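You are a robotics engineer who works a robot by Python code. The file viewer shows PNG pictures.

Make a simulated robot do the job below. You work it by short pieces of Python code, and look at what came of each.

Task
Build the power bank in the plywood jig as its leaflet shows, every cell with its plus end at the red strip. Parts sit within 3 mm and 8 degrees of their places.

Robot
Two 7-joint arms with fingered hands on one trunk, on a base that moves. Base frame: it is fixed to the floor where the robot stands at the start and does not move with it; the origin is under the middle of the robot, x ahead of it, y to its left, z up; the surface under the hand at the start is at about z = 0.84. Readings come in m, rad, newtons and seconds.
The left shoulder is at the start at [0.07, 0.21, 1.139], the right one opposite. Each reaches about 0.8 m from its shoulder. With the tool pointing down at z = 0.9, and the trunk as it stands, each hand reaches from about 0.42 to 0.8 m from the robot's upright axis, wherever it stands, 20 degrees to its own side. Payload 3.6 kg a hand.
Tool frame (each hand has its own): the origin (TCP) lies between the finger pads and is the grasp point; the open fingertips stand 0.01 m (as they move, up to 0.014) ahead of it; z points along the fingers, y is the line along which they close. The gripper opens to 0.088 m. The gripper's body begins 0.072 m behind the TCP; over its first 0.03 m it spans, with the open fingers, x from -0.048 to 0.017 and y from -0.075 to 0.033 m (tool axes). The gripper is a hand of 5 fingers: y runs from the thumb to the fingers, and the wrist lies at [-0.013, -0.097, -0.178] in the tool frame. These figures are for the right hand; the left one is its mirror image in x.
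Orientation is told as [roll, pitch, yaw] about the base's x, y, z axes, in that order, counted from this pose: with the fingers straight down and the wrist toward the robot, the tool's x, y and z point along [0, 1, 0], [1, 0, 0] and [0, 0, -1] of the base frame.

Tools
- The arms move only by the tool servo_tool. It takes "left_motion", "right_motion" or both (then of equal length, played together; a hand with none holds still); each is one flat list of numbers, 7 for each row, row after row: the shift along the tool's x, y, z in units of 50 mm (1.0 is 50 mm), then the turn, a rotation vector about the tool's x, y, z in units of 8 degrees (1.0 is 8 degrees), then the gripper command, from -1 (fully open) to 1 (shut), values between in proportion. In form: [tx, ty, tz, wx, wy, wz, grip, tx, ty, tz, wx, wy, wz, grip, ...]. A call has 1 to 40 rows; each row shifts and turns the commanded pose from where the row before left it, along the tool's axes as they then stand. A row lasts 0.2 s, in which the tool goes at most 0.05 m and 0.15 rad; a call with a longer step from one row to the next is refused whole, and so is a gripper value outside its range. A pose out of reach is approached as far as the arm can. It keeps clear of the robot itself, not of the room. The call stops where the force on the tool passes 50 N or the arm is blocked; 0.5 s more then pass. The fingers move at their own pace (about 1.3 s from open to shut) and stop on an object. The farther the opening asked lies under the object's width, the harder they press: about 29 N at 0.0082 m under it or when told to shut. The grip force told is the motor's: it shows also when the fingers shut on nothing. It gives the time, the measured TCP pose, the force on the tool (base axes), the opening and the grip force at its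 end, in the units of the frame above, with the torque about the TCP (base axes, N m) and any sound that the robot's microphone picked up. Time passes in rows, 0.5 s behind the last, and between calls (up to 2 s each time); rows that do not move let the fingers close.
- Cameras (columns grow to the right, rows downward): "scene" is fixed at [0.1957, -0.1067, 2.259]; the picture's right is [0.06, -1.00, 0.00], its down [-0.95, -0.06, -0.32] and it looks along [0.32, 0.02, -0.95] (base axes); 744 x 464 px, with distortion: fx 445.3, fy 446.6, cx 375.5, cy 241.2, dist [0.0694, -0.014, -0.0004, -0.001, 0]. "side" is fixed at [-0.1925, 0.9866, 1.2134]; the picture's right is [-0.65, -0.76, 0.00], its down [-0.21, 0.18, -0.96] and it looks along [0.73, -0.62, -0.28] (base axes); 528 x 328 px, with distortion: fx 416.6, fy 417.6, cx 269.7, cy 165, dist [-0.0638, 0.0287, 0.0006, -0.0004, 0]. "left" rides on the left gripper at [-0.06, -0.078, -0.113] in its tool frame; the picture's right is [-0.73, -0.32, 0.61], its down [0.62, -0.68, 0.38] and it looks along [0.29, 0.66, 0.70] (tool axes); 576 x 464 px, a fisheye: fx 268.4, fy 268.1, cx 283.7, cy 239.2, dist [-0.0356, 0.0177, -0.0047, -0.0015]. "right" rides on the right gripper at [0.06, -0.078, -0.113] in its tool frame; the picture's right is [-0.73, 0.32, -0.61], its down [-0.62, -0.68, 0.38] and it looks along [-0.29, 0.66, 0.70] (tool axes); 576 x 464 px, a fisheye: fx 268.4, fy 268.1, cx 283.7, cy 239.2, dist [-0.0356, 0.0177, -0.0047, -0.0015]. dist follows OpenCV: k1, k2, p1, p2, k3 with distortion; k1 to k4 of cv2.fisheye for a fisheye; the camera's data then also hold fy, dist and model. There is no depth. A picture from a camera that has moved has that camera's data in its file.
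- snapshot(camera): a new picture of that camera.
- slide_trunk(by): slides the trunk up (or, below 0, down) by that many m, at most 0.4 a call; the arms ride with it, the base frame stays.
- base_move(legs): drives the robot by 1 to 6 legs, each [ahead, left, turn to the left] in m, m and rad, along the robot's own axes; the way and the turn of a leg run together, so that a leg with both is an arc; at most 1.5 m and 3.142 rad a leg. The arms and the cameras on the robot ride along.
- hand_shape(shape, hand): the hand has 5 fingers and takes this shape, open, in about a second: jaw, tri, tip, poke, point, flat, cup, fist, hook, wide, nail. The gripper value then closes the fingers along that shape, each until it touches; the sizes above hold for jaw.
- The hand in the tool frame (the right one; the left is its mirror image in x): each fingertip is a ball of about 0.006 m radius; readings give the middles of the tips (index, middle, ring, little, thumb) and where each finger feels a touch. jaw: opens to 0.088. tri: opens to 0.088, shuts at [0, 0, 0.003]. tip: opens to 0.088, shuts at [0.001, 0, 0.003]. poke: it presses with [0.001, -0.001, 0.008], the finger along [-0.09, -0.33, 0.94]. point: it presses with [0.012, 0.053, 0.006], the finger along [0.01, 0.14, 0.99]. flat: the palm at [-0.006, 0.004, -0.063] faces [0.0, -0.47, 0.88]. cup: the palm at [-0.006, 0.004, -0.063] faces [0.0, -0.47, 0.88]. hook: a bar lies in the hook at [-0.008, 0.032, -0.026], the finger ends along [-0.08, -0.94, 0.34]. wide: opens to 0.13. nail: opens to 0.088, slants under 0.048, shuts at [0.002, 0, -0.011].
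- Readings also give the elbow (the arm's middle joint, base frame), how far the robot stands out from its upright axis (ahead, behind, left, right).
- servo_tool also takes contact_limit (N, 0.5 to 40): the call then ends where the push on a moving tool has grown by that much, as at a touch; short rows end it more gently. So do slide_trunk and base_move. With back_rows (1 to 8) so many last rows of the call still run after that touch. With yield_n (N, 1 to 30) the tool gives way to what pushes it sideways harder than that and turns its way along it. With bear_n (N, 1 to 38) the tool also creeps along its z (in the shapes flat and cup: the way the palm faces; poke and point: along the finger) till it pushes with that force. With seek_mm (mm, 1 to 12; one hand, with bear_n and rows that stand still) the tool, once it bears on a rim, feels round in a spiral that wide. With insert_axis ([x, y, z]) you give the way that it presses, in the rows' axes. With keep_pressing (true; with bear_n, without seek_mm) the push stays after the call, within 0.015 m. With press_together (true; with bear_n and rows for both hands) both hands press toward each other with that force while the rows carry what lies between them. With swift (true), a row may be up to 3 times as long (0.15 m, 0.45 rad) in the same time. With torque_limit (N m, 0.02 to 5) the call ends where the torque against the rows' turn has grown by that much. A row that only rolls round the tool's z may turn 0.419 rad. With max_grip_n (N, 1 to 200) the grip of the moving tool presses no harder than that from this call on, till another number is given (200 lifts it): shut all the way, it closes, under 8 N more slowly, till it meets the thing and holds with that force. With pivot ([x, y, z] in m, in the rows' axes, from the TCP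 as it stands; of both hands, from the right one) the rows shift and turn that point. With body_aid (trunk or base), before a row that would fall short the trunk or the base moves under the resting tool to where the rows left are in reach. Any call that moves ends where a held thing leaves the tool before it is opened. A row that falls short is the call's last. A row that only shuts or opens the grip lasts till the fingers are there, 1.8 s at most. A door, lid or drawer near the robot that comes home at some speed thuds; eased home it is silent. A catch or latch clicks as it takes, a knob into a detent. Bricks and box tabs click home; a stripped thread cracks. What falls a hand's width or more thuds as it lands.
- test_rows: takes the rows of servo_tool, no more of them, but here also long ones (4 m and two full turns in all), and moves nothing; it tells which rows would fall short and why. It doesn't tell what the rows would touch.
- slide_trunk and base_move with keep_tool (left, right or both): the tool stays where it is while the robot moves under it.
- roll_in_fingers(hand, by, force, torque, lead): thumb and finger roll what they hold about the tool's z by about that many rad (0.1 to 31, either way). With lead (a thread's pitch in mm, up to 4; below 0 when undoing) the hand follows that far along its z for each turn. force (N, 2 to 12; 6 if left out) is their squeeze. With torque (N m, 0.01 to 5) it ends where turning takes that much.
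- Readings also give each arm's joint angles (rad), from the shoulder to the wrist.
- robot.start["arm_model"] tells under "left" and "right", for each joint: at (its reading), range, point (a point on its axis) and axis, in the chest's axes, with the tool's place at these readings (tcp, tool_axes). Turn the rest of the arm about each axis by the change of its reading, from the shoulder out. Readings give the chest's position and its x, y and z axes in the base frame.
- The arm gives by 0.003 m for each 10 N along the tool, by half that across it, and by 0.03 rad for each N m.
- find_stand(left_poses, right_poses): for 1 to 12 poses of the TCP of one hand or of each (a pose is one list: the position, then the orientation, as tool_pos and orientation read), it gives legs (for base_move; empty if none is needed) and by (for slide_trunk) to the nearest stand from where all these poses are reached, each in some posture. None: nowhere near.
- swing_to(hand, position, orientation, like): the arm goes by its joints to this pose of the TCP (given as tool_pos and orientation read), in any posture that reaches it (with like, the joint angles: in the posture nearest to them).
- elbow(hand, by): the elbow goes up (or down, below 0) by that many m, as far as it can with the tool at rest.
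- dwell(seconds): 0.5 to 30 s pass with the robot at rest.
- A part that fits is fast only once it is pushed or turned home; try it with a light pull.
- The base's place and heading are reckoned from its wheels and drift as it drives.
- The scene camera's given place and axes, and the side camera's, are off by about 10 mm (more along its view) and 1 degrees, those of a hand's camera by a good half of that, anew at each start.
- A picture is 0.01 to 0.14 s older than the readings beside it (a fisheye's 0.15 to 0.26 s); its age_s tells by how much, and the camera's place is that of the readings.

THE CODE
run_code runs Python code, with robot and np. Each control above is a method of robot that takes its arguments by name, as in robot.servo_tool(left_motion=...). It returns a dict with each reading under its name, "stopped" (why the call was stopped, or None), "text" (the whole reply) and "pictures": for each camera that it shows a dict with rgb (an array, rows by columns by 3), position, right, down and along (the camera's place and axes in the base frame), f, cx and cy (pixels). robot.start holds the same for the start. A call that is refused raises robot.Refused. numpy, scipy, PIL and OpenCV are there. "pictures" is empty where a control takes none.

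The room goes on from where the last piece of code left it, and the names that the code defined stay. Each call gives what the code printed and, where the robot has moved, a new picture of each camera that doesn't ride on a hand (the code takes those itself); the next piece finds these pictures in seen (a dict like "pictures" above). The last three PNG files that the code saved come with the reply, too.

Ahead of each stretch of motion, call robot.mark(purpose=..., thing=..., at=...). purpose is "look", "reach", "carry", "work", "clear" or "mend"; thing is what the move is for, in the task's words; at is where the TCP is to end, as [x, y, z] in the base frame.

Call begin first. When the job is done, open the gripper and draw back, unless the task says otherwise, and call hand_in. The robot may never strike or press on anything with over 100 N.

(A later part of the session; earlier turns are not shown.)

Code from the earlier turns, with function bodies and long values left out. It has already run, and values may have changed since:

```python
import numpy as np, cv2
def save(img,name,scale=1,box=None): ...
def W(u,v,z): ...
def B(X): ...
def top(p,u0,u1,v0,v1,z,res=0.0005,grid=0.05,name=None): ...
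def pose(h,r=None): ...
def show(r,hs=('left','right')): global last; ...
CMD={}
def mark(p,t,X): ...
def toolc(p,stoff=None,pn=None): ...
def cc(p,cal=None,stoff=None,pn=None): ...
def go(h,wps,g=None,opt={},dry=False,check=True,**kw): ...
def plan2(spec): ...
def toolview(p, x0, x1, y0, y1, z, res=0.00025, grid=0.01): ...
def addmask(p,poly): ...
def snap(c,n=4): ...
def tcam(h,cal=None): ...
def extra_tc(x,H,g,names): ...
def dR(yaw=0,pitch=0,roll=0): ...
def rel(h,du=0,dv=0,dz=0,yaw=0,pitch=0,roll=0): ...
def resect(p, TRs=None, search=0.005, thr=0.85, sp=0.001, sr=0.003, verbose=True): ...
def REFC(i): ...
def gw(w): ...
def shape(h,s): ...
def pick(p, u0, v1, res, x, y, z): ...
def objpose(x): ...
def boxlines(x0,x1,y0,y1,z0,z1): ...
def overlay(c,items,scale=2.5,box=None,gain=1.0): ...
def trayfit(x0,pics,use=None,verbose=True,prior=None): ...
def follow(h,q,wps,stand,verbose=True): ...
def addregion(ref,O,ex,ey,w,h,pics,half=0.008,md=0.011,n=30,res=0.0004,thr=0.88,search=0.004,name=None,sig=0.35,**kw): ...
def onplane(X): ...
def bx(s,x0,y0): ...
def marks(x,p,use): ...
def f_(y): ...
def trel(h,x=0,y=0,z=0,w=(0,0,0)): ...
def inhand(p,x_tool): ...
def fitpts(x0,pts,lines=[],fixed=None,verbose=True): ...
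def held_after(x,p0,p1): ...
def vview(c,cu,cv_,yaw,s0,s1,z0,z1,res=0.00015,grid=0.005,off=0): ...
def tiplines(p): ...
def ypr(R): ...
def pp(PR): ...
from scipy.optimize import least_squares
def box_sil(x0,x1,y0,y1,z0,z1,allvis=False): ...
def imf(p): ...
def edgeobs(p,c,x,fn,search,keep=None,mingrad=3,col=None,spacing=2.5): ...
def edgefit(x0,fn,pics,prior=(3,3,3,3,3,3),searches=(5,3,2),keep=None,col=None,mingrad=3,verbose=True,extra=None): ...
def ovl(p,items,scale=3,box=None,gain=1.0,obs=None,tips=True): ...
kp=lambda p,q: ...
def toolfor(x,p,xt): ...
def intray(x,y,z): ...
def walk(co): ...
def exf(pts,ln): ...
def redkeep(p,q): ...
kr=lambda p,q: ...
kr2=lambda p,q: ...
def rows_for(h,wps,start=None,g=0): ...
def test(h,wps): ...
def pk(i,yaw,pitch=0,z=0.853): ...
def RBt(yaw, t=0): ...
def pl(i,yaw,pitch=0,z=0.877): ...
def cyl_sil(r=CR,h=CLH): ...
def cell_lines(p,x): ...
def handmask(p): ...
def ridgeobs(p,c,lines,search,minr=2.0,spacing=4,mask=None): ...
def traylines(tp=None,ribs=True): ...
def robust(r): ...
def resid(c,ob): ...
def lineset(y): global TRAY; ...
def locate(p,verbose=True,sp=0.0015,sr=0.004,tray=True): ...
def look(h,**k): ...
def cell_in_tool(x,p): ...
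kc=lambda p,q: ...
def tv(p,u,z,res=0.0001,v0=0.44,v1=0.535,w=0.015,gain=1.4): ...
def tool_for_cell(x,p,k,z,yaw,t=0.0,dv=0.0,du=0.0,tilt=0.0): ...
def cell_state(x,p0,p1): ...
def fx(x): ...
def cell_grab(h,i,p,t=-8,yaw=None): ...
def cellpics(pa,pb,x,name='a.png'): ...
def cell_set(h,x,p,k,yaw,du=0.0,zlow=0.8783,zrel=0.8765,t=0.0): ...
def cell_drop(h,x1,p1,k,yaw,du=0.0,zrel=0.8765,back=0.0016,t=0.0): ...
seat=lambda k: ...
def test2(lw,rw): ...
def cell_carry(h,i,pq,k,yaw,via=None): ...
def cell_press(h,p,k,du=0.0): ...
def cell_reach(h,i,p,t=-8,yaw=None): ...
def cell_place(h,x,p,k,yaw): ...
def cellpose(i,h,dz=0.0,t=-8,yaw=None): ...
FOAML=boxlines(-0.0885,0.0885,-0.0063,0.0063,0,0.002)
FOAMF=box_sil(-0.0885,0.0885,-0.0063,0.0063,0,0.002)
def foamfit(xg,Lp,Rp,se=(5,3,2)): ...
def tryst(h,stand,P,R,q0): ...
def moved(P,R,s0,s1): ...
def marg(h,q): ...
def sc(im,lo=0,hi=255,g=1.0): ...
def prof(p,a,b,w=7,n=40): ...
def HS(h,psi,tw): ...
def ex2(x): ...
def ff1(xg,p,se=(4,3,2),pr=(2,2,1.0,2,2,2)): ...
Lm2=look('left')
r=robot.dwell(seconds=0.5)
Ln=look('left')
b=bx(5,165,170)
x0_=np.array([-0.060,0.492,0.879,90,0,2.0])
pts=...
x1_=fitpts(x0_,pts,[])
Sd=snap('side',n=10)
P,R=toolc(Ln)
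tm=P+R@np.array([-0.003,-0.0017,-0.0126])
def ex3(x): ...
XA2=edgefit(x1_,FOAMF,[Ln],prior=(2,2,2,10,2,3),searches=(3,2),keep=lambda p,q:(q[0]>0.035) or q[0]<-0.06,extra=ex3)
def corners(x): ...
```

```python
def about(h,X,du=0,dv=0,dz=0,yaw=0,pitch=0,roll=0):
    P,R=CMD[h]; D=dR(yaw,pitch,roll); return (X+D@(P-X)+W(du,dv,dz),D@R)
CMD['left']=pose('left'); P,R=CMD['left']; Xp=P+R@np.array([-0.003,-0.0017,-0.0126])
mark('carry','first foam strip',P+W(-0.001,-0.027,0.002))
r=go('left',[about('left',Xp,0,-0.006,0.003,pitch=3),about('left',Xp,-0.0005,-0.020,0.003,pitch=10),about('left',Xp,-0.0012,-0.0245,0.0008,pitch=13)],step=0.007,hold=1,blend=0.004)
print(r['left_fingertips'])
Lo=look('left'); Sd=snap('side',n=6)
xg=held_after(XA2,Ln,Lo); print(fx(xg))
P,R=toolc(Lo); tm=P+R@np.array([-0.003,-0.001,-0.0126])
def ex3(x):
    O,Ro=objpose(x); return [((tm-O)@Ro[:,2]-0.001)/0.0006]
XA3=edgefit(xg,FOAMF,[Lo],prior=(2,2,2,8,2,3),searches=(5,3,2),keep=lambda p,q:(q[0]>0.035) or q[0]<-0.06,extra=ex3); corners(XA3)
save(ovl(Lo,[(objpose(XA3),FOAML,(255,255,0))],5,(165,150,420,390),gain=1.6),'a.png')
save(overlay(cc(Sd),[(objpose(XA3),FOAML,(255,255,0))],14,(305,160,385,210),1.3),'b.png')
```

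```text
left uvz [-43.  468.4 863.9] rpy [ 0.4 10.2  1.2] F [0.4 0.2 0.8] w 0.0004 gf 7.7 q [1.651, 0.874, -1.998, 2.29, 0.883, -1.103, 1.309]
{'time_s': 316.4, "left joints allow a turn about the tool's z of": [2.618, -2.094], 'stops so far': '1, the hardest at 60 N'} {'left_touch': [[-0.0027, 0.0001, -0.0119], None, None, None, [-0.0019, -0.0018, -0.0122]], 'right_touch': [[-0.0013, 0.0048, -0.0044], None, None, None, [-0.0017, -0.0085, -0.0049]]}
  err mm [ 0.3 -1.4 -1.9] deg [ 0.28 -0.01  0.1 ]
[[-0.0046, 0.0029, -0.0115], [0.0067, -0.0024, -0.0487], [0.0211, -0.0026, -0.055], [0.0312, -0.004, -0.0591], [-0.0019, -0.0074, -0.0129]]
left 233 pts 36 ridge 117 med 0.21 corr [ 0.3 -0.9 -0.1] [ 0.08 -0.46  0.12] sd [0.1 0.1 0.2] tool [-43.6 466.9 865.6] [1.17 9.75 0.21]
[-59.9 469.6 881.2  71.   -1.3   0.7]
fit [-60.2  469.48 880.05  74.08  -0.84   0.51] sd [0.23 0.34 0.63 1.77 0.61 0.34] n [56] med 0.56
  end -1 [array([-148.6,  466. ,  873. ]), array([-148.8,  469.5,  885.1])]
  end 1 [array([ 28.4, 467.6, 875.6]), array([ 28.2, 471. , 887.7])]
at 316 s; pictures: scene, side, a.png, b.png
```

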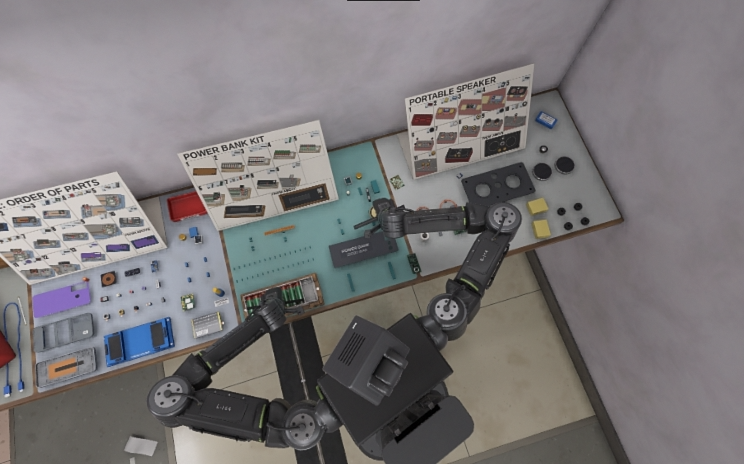

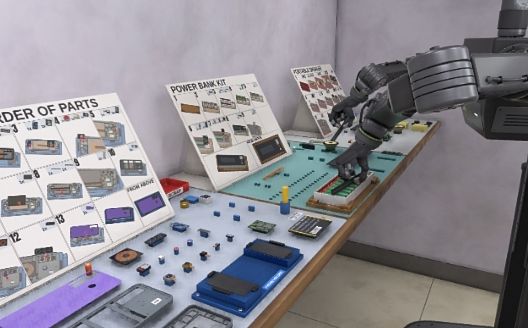

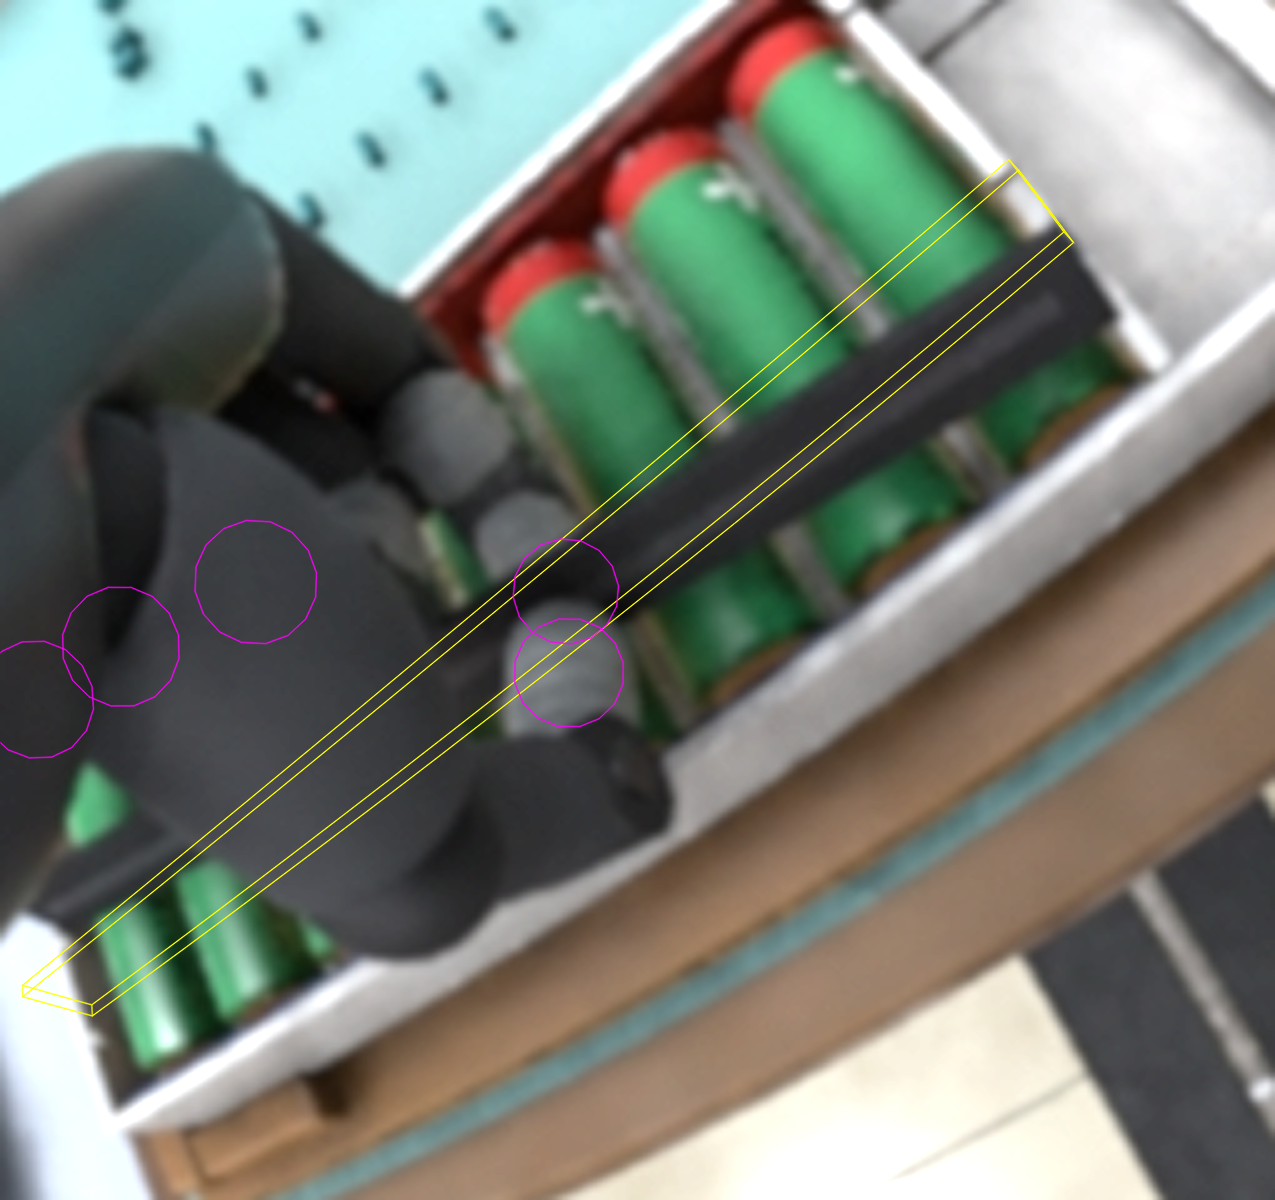

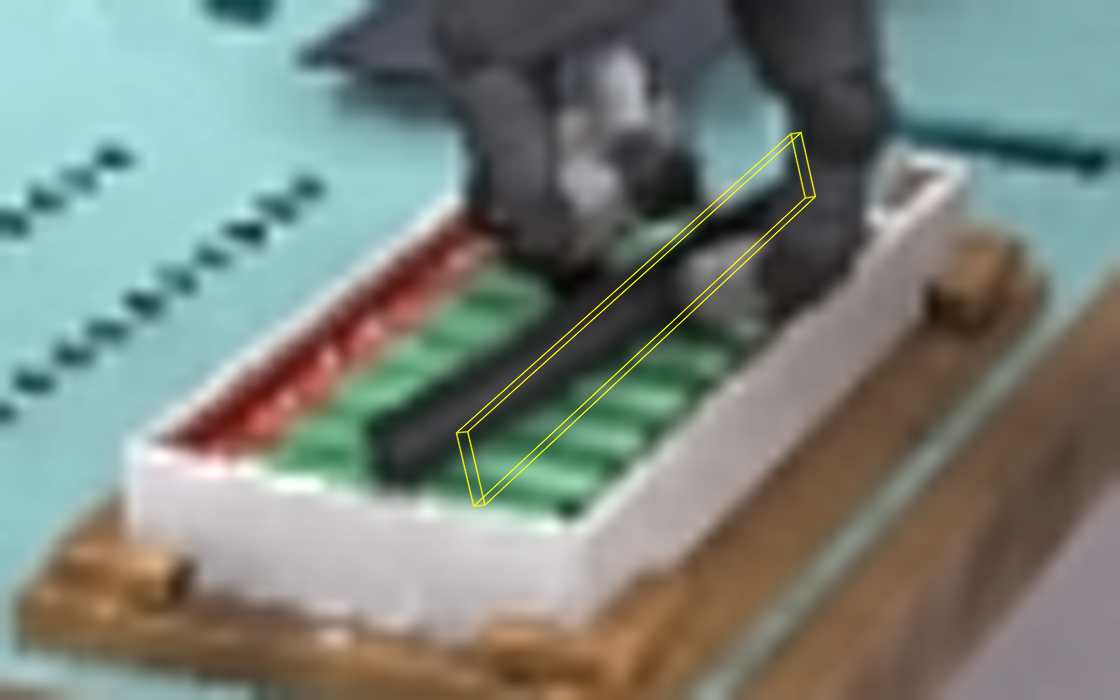

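```python
b=bx(5,165,150); bs=bx(14,305,160)
pts=[(Lo,b(1117,313),np.array([0.0885,-0.0063,0.002])),(Lo,b(1050,220),np.array([0.0885,0.0063,0.0])),(Lo,b(66,925),np.array([-0.0885,-0.0063,0.002]))]
x_=xg.copy(); x_[5]=-7; x_[1]+=0.002
def ex3(x):
    O,Ro=objpose(x); return list(exf(pts,[])(x))+[((tm-O)@Ro[:,2]-0.001)/0.0006]
s=least_squares(lambda x:np.r_[ex3(x),(x[3]-70)/8,(x[4]+0.5)/1.0],x_,x_scale=[1e-3]*3+[1]*3); print(fx(s.x))
XA3=edgefit(s.x,FOAMF,[Lo],prior=(2,2,2,8,1,3),searches=(3,2),keep=lambda p,q:(q[0]>0.035) or -0.083<q[0]<-0.06,extra=ex3); corners(XA3)
save(ovl(Lo,[(objpose(XA3),FOAML,(255,255,0))],5,(150,150,420,390),gain=1.6),'a.png')
save(overlay(cc(Sd),[(objpose(XA3),FOAML,(255,255,0))],14,(305,160,385,210),1.3),'b.png')
save(sc(Lo['rgb'],0,170,0.7),'c.png',14,(155,300,225,380))
```

```text
[-60.3 473.  880.6  67.9  -1.4  -7.9]
fit [-60.27 472.46 880.02  65.26  -1.53  -7.64] sd [0.11 0.27 0.56 1.16 0.33 0.17] n [89] med 0.28
  end -1 [array([-148.3,  480.7,  872.4]), array([-147.9,  486. ,  883.8])]
  end 1 [array([ 27.1, 457.2, 877.1]), array([ 27.5, 462.4, 888.5])]
at 316 s; pictures: a.png, b.png, c.png
```

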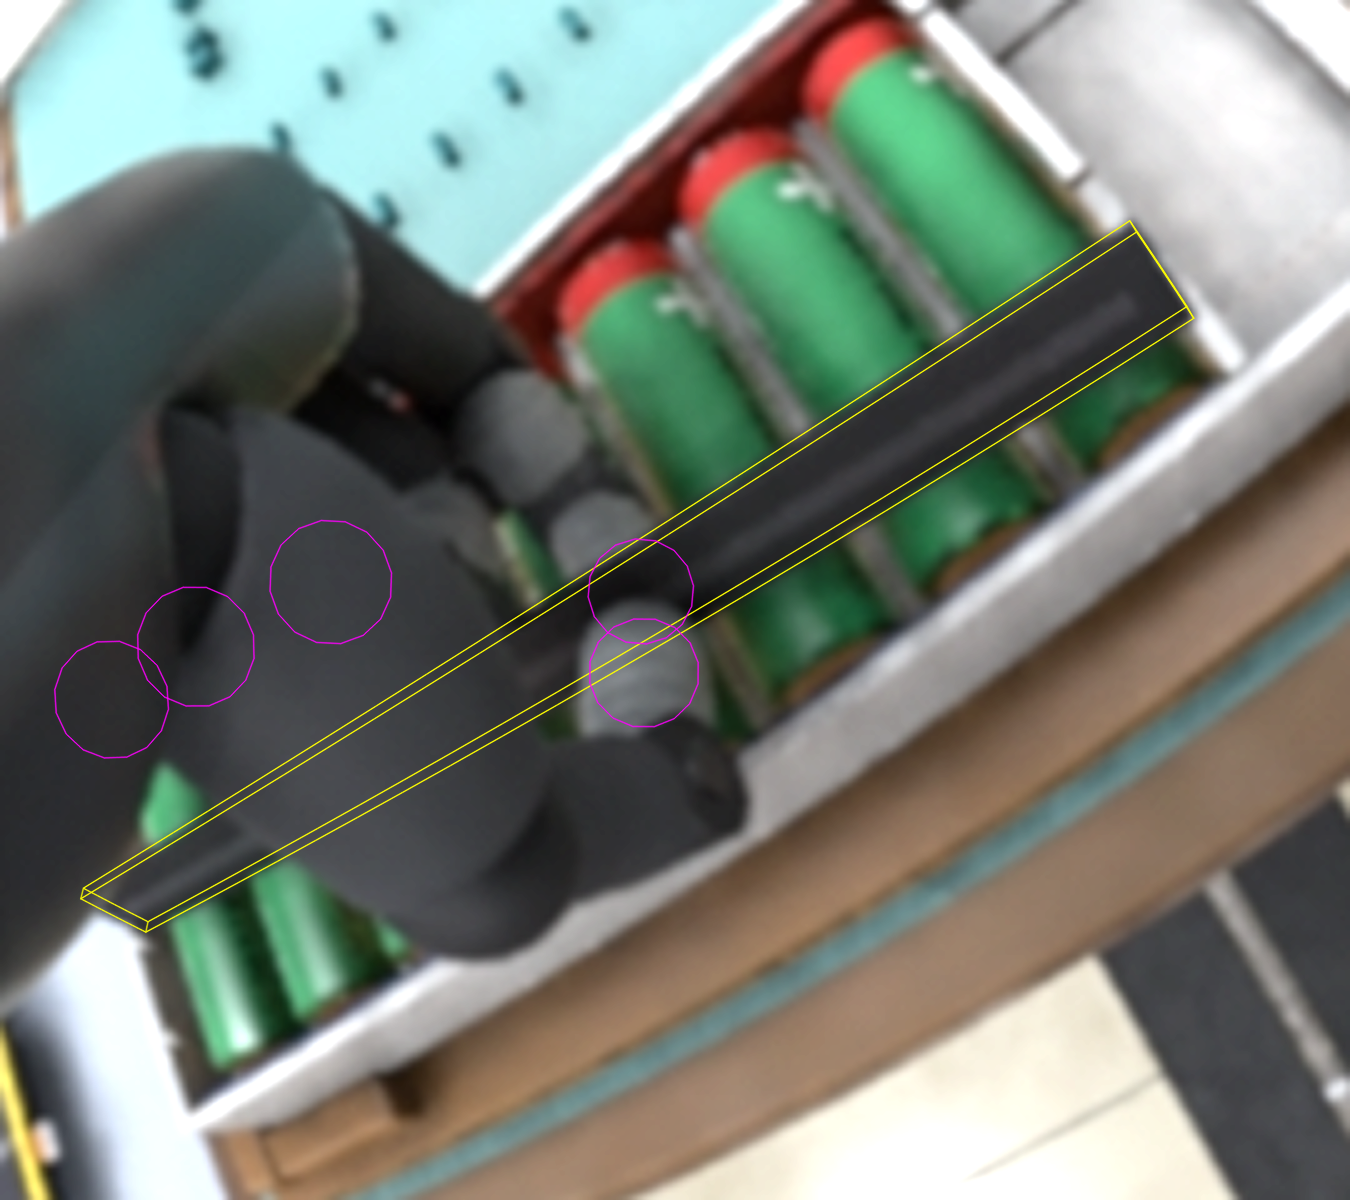

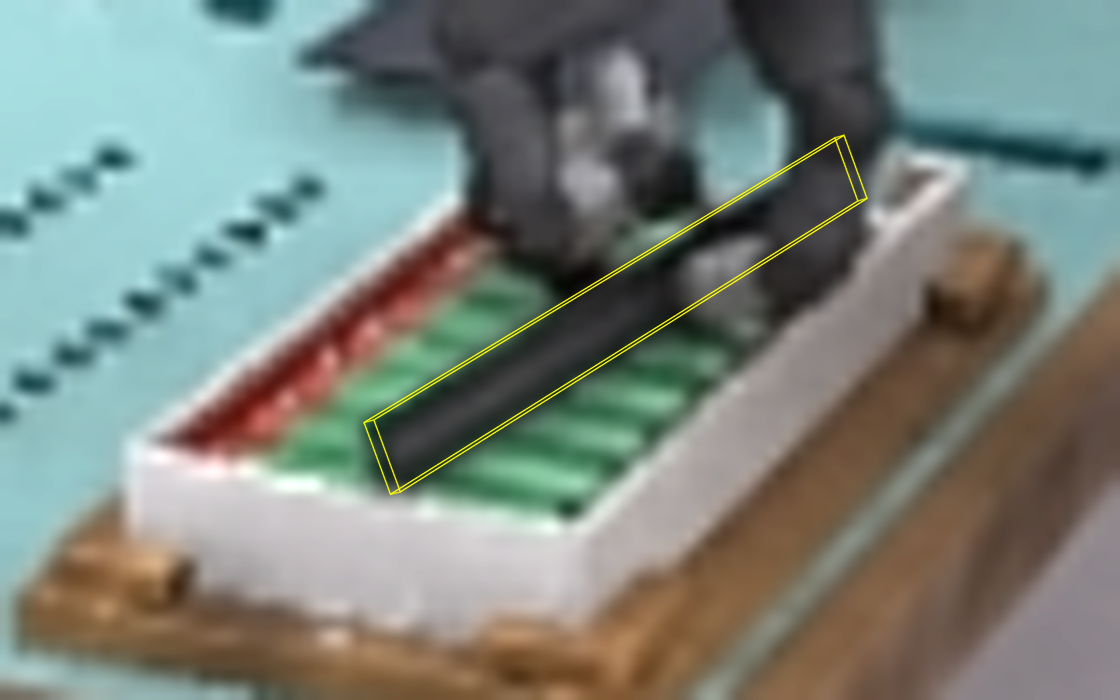

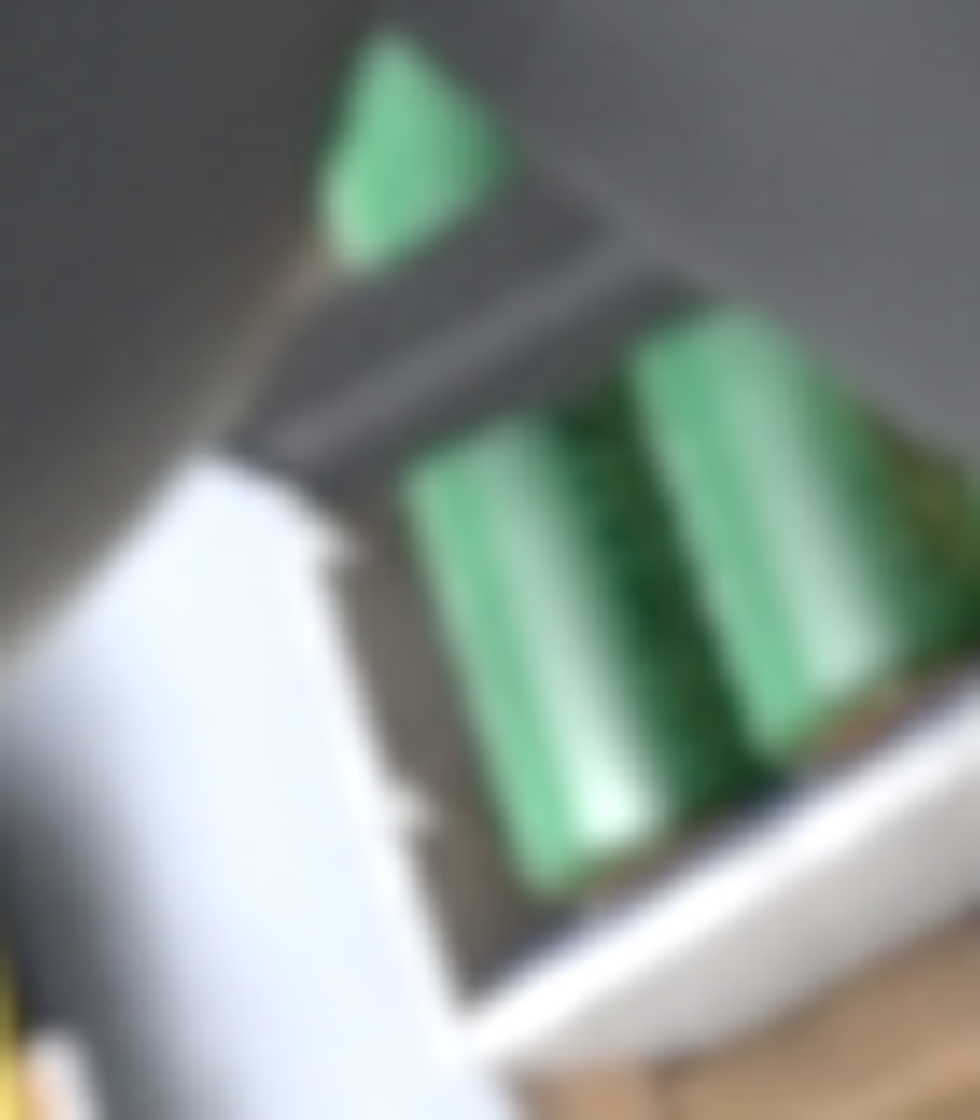

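```python
CMD['left']=pose('left'); P,R=CMD['left']; Xp=P+R@np.array([-0.003,-0.001,-0.0126])
r=go('left',[about('left',Xp,0.002,0,0.0005,yaw=2),about('left',Xp,0.002,0,0.0005,yaw=7),about('left',Xp,-0.0005,0.0,-0.0015,yaw=8.2)],step=0.003,astep=0.05,hold=1,blend=0.001,opt=dict(contact_limit=3))
print(r['left_fingertips'])
Lp=look('left'); Sd=snap('side',n=6)
xg=held_after(XA3,Lo,Lp); print(fx(xg))
P,R=toolc(Lp); tm=P+R@np.array([-0.003,-0.001,-0.0126])
def ex3(x):
    O,Ro=objpose(x); return [((tm-O)@Ro[:,2]-0.001)/0.0006]
XA4=edgefit(xg,FOAMF,[Lp],prior=(2,2,2,8,2,3),searches=(5,3,2),keep=lambda p,q:(q[0]>0.035) or -0.083<q[0]<-0.06,extra=ex3); corners(XA4)
save(ovl(Lp,[(objpose(XA4),FOAML,(255,255,0))],5,(150,150,420,390),gain=1.6),'a.png')
save(overlay(cc(Sd),[(objpose(XA4),FOAML,(255,255,0))],14,(305,160,385,210),1.3),'b.png')
```

```text
STOPPED stopped in row 6 (left hand): the force on the tool changed by as much as was asked; the commanded pose now lies on the row's line, as far along as the tool got
left uvz [-41.3 468.7 864.8] rpy [ 0.3 10.5  9.1] F [0.5 0.5 2.1] w 0.0006 gf 8.1 q [1.63, 0.84, -1.99, 2.288, 0.86, -1.183, 1.468]
{'time_s': 318.2, "left joints allow a turn about the tool's z of": [2.793, -2.094], 'stops so far': '1, the hardest at 60 N', 'stopped in row 6 (left hand)': "the force on the tool changed by as much as was asked; the commanded pose now lies on the row's line, as far along as the tool got"} {'left_touch': [[-0.0031, -0.0002, -0.0112], None, None, None, [-0.0024, -0.0026, -0.0121]], 'right_touch': [[-0.0016, 0.0049, -0.0046], None, None, None, [-0.0025, -0.0094, -0.0049]]}
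  err mm [2.  0.8 2.4] deg [-0.26 -0.16 -0.27]
[[-0.0034, 0.0037, -0.0123], [0.0067, -0.0024, -0.0487], [0.0211, -0.0026, -0.055], [0.0312, -0.004, -0.0591], [-0.0023, -0.0071, -0.0121]]
left 235 pts 21 ridge 110 med 0.16 corr [-1.9 -1.1 -0.2] [-0.09 -0.07  0.22] sd [0.1 0.1 0.3] tool [-42.3 466.1 864.9] [ 9.17 10.52  0.31]
[-59.5 469.5 879.2  64.5  -1.6   0.4]
fit [-59.32 469.55 878.34  73.2   -1.68  -0.68] sd [0.19 0.39 0.86 1.44 1.29 0.6 ] n [62] med 0.52
  end -1 [array([-147.6,  467.8,  870. ]), array([-148. ,  471.5,  882.1])]
  end 1 [array([ 29.3, 465.7, 875.2]), array([ 29. , 469.4, 887.3])]
at 318 s; pictures: scene, side, a.png, b.png
```

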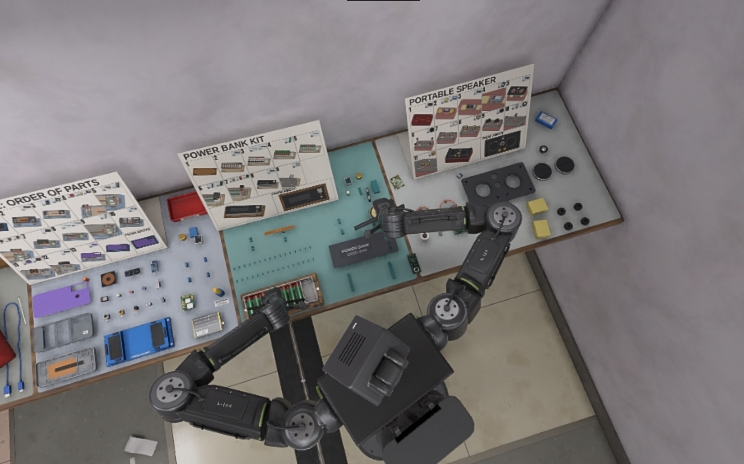

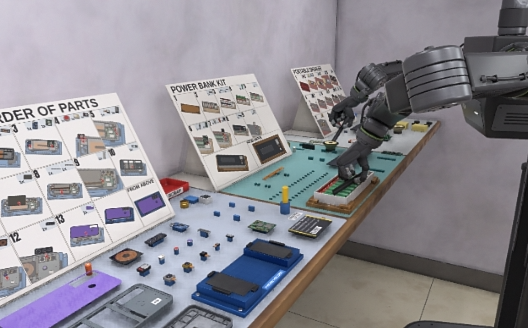

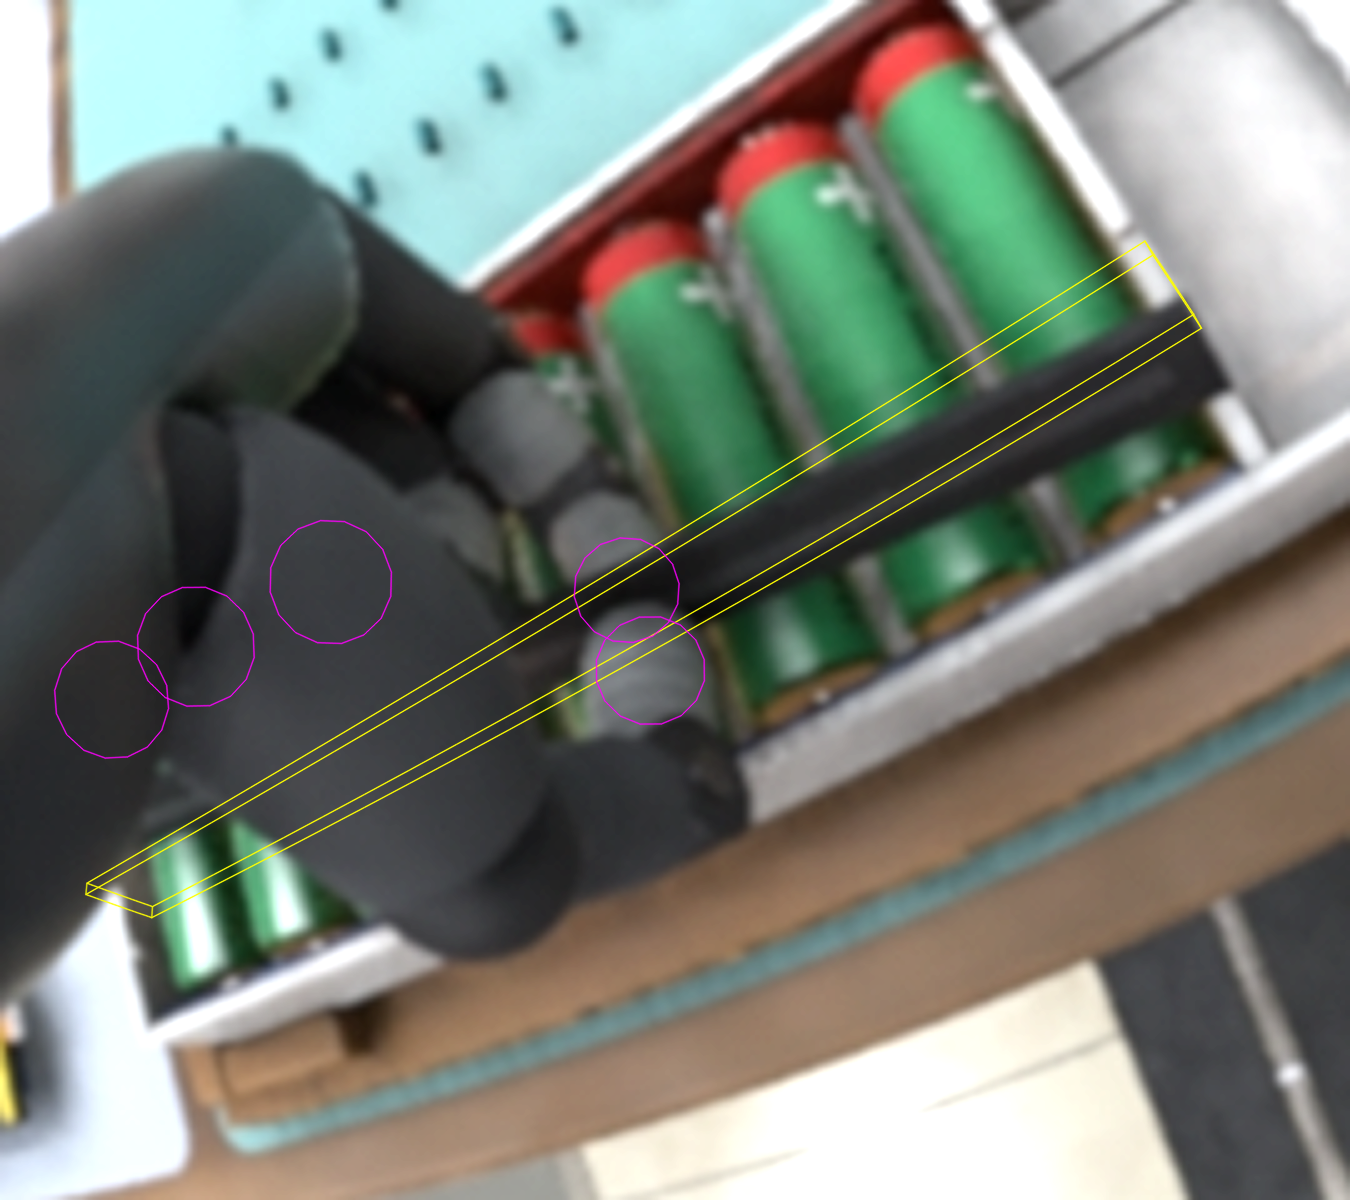

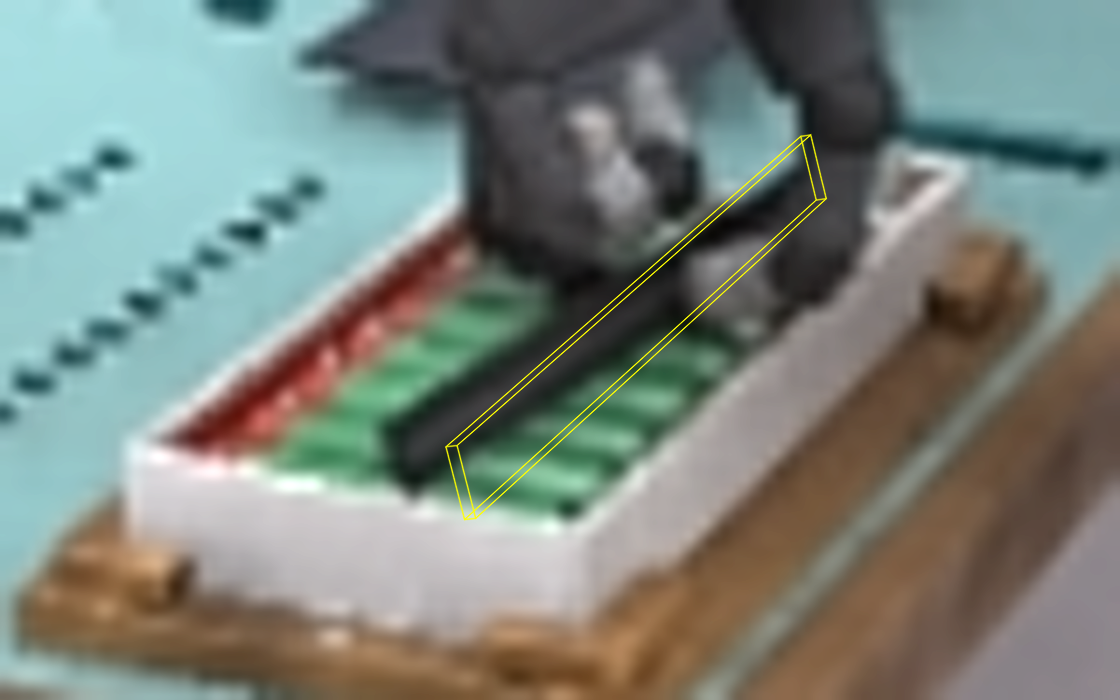

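```python
b=bx(5,150,150)
pts=[(Lp,b(1233,387),np.array([0.0885,-0.0063,0.002])),(Lp,b(1183,298),np.array([0.0885,0.0063,0.0]))]
x_=XA3.copy()
def ex3(x):
    O,Ro=objpose(x); return list(exf(pts,[])(x))+[((tm-O)@Ro[:,2]-0.001)/0.0008,(B(O+Ro@np.array([-0.077,-0.0063,0]))[2]-0.8717)/0.0005]
s=least_squares(lambda x:np.r_[ex3(x),(x[3]-68)/8,(x[4]+0.5)/1.0],x_,x_scale=[1e-3]*3+[1]*3); print(fx(s.x))
XA4=edgefit(s.x,FOAMF,[Lp],prior=(2,2,2,8,1,3),searches=(3,2),keep=lambda p,q:(q[0]>0.035) or (-0.078<q[0]<-0.06 and q[1]<0),extra=ex3); corners(XA4)
save(ovl(Lp,[(objpose(XA4),FOAML,(255,255,0))],5,(150,150,420,390),gain=1.6),'a.png')
save(overlay(cc(Sd),[(objpose(XA4),FOAML,(255,255,0))],14,(305,160,385,210),1.3),'b.png')
top(cc(Lo),-0.165,-0.12,0.445,0.51,0.8737,0.00008,0.005,'c.png')
```

```text
[-58.8 471.2 878.6  72.1  -0.7  -5.9]
fit [-58.61 471.91 879.    69.35  -1.04  -6.64] sd [0.12 0.3  0.69 1.02 0.5  0.21] n [74] med 0.09
  end -1 [array([-146.8,  479. ,  871.8]), array([-146.5,  483.4,  883.6])]
  end 1 [array([ 29. , 458.5, 875.1]), array([ 29.3, 463. , 886.9])]
at 318 s; pictures: a.png, b.png, c.png
```

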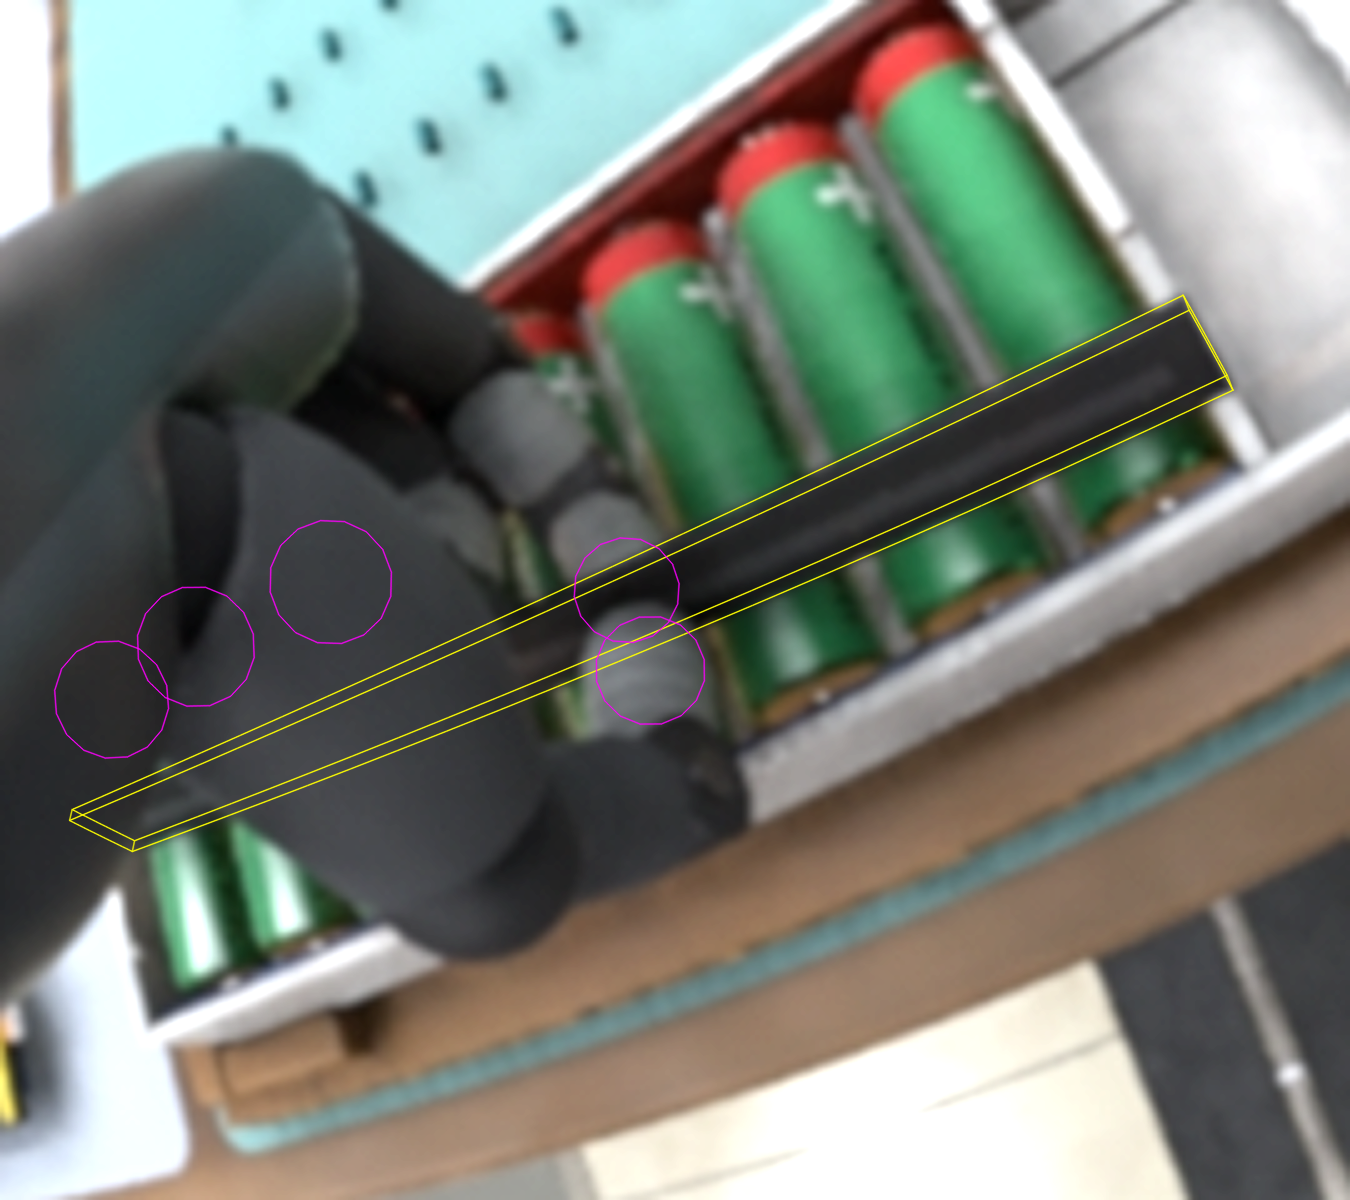

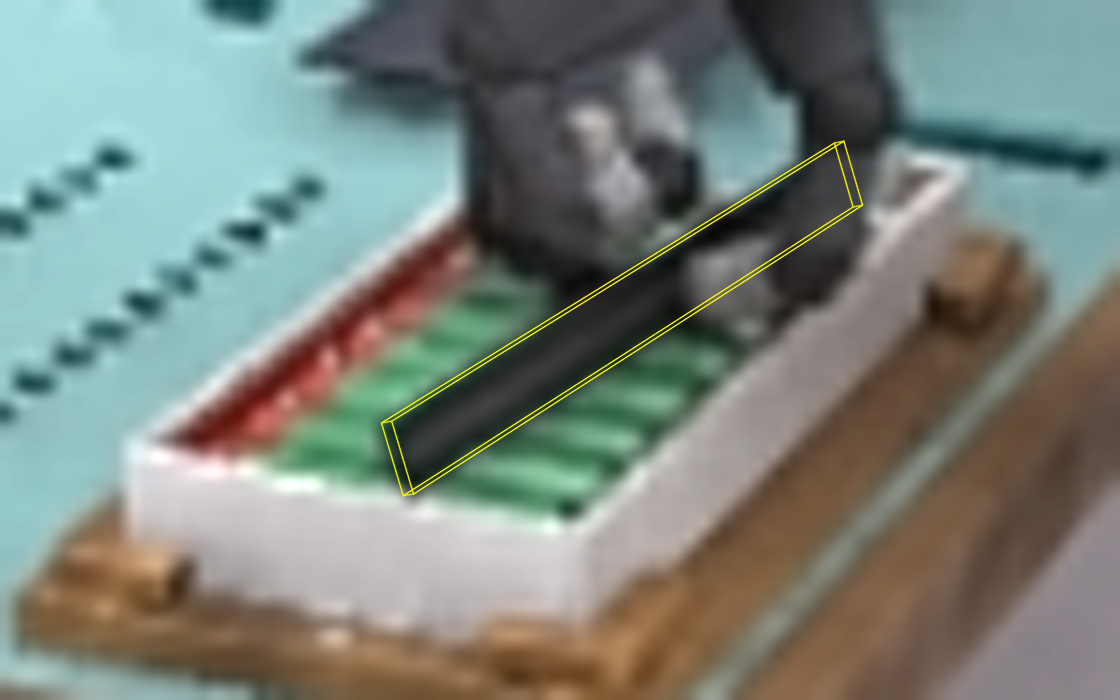

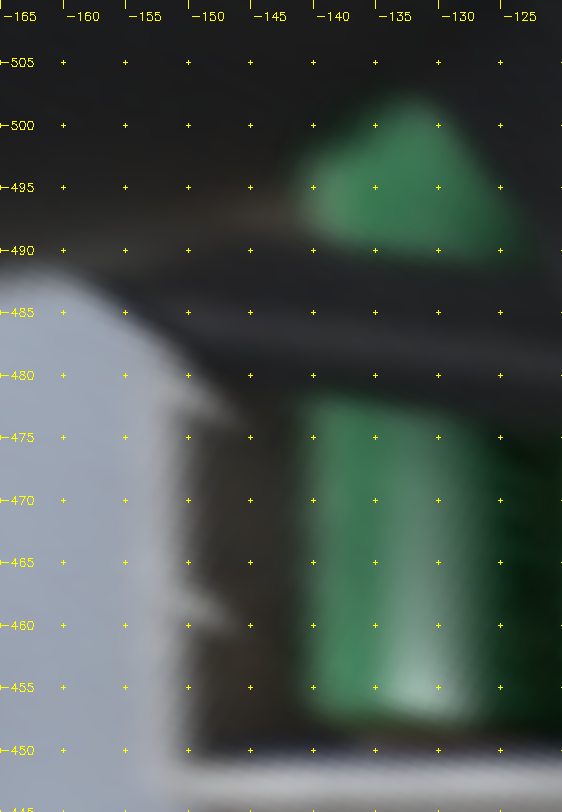

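```python
CMD['left']=pose('left'); P,R=CMD['left']; Xp=P+R@np.array([-0.003,-0.001,-0.0126])
r=go('left',[about('left',Xp,0.004,0,0.0015,yaw=-4)],step=0.002,astep=0.04,hold=2)
print(r['left_fingertips'])
Lq=look('left'); Sd=snap('side',n=6)
save(ovl(Lq,[],5,(150,150,420,390),gain=1.6),'a.png')
save(overlay(cc(Sd),[(objpose(XA4),FOAML,(255,255,0))],14,(305,160,385,210),1.3),'b.png')
```

```text
left uvz [-37.5 468.  864.8] rpy [ 0.3 10.3  5. ] F [-1.  -0.4  1.9] w 0.0001 gf 7.7 q [1.634, 0.843, -1.991, 2.29, 0.864, -1.148, 1.4]
{'time_s': 319.6, "left joints allow a turn about the tool's z of": [2.618, -2.094], 'stops so far': '1, the hardest at 60 N'} {'left_mean force': [0.21, 0.13, -0.2], 'left_touch': [[-0.0025, 0.0, -0.0096], None, None, None, [-0.0031, -0.0021, -0.0122]], 'right_mean force': [-0.22, 0.2, -0.03], 'right_touch': [[-0.0008, 0.0045, -0.0049], None, None, None, [-0.0004, -0.009, -0.0058]]}
  err mm [-0.1 -0.9 -1.5] deg [ 0.22  0.08 -0.08]
[[-0.0034, 0.0037, -0.0123], [0.0067, -0.0024, -0.0487], [0.0211, -0.0026, -0.055], [0.0312, -0.004, -0.0591], [-0.0023, -0.0071, -0.0121]]
left 237 pts 29 ridge 111 med 0.2 corr [-0.8  0.1 -0.1] [-0.07 -0.19  0.48] sd [0.1 0.1 0.2] tool [-38.9 466.5 865.8] [ 5.18 10.21  0.18]
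at 320 s; pictures: scene, side, a.png, b.png
```

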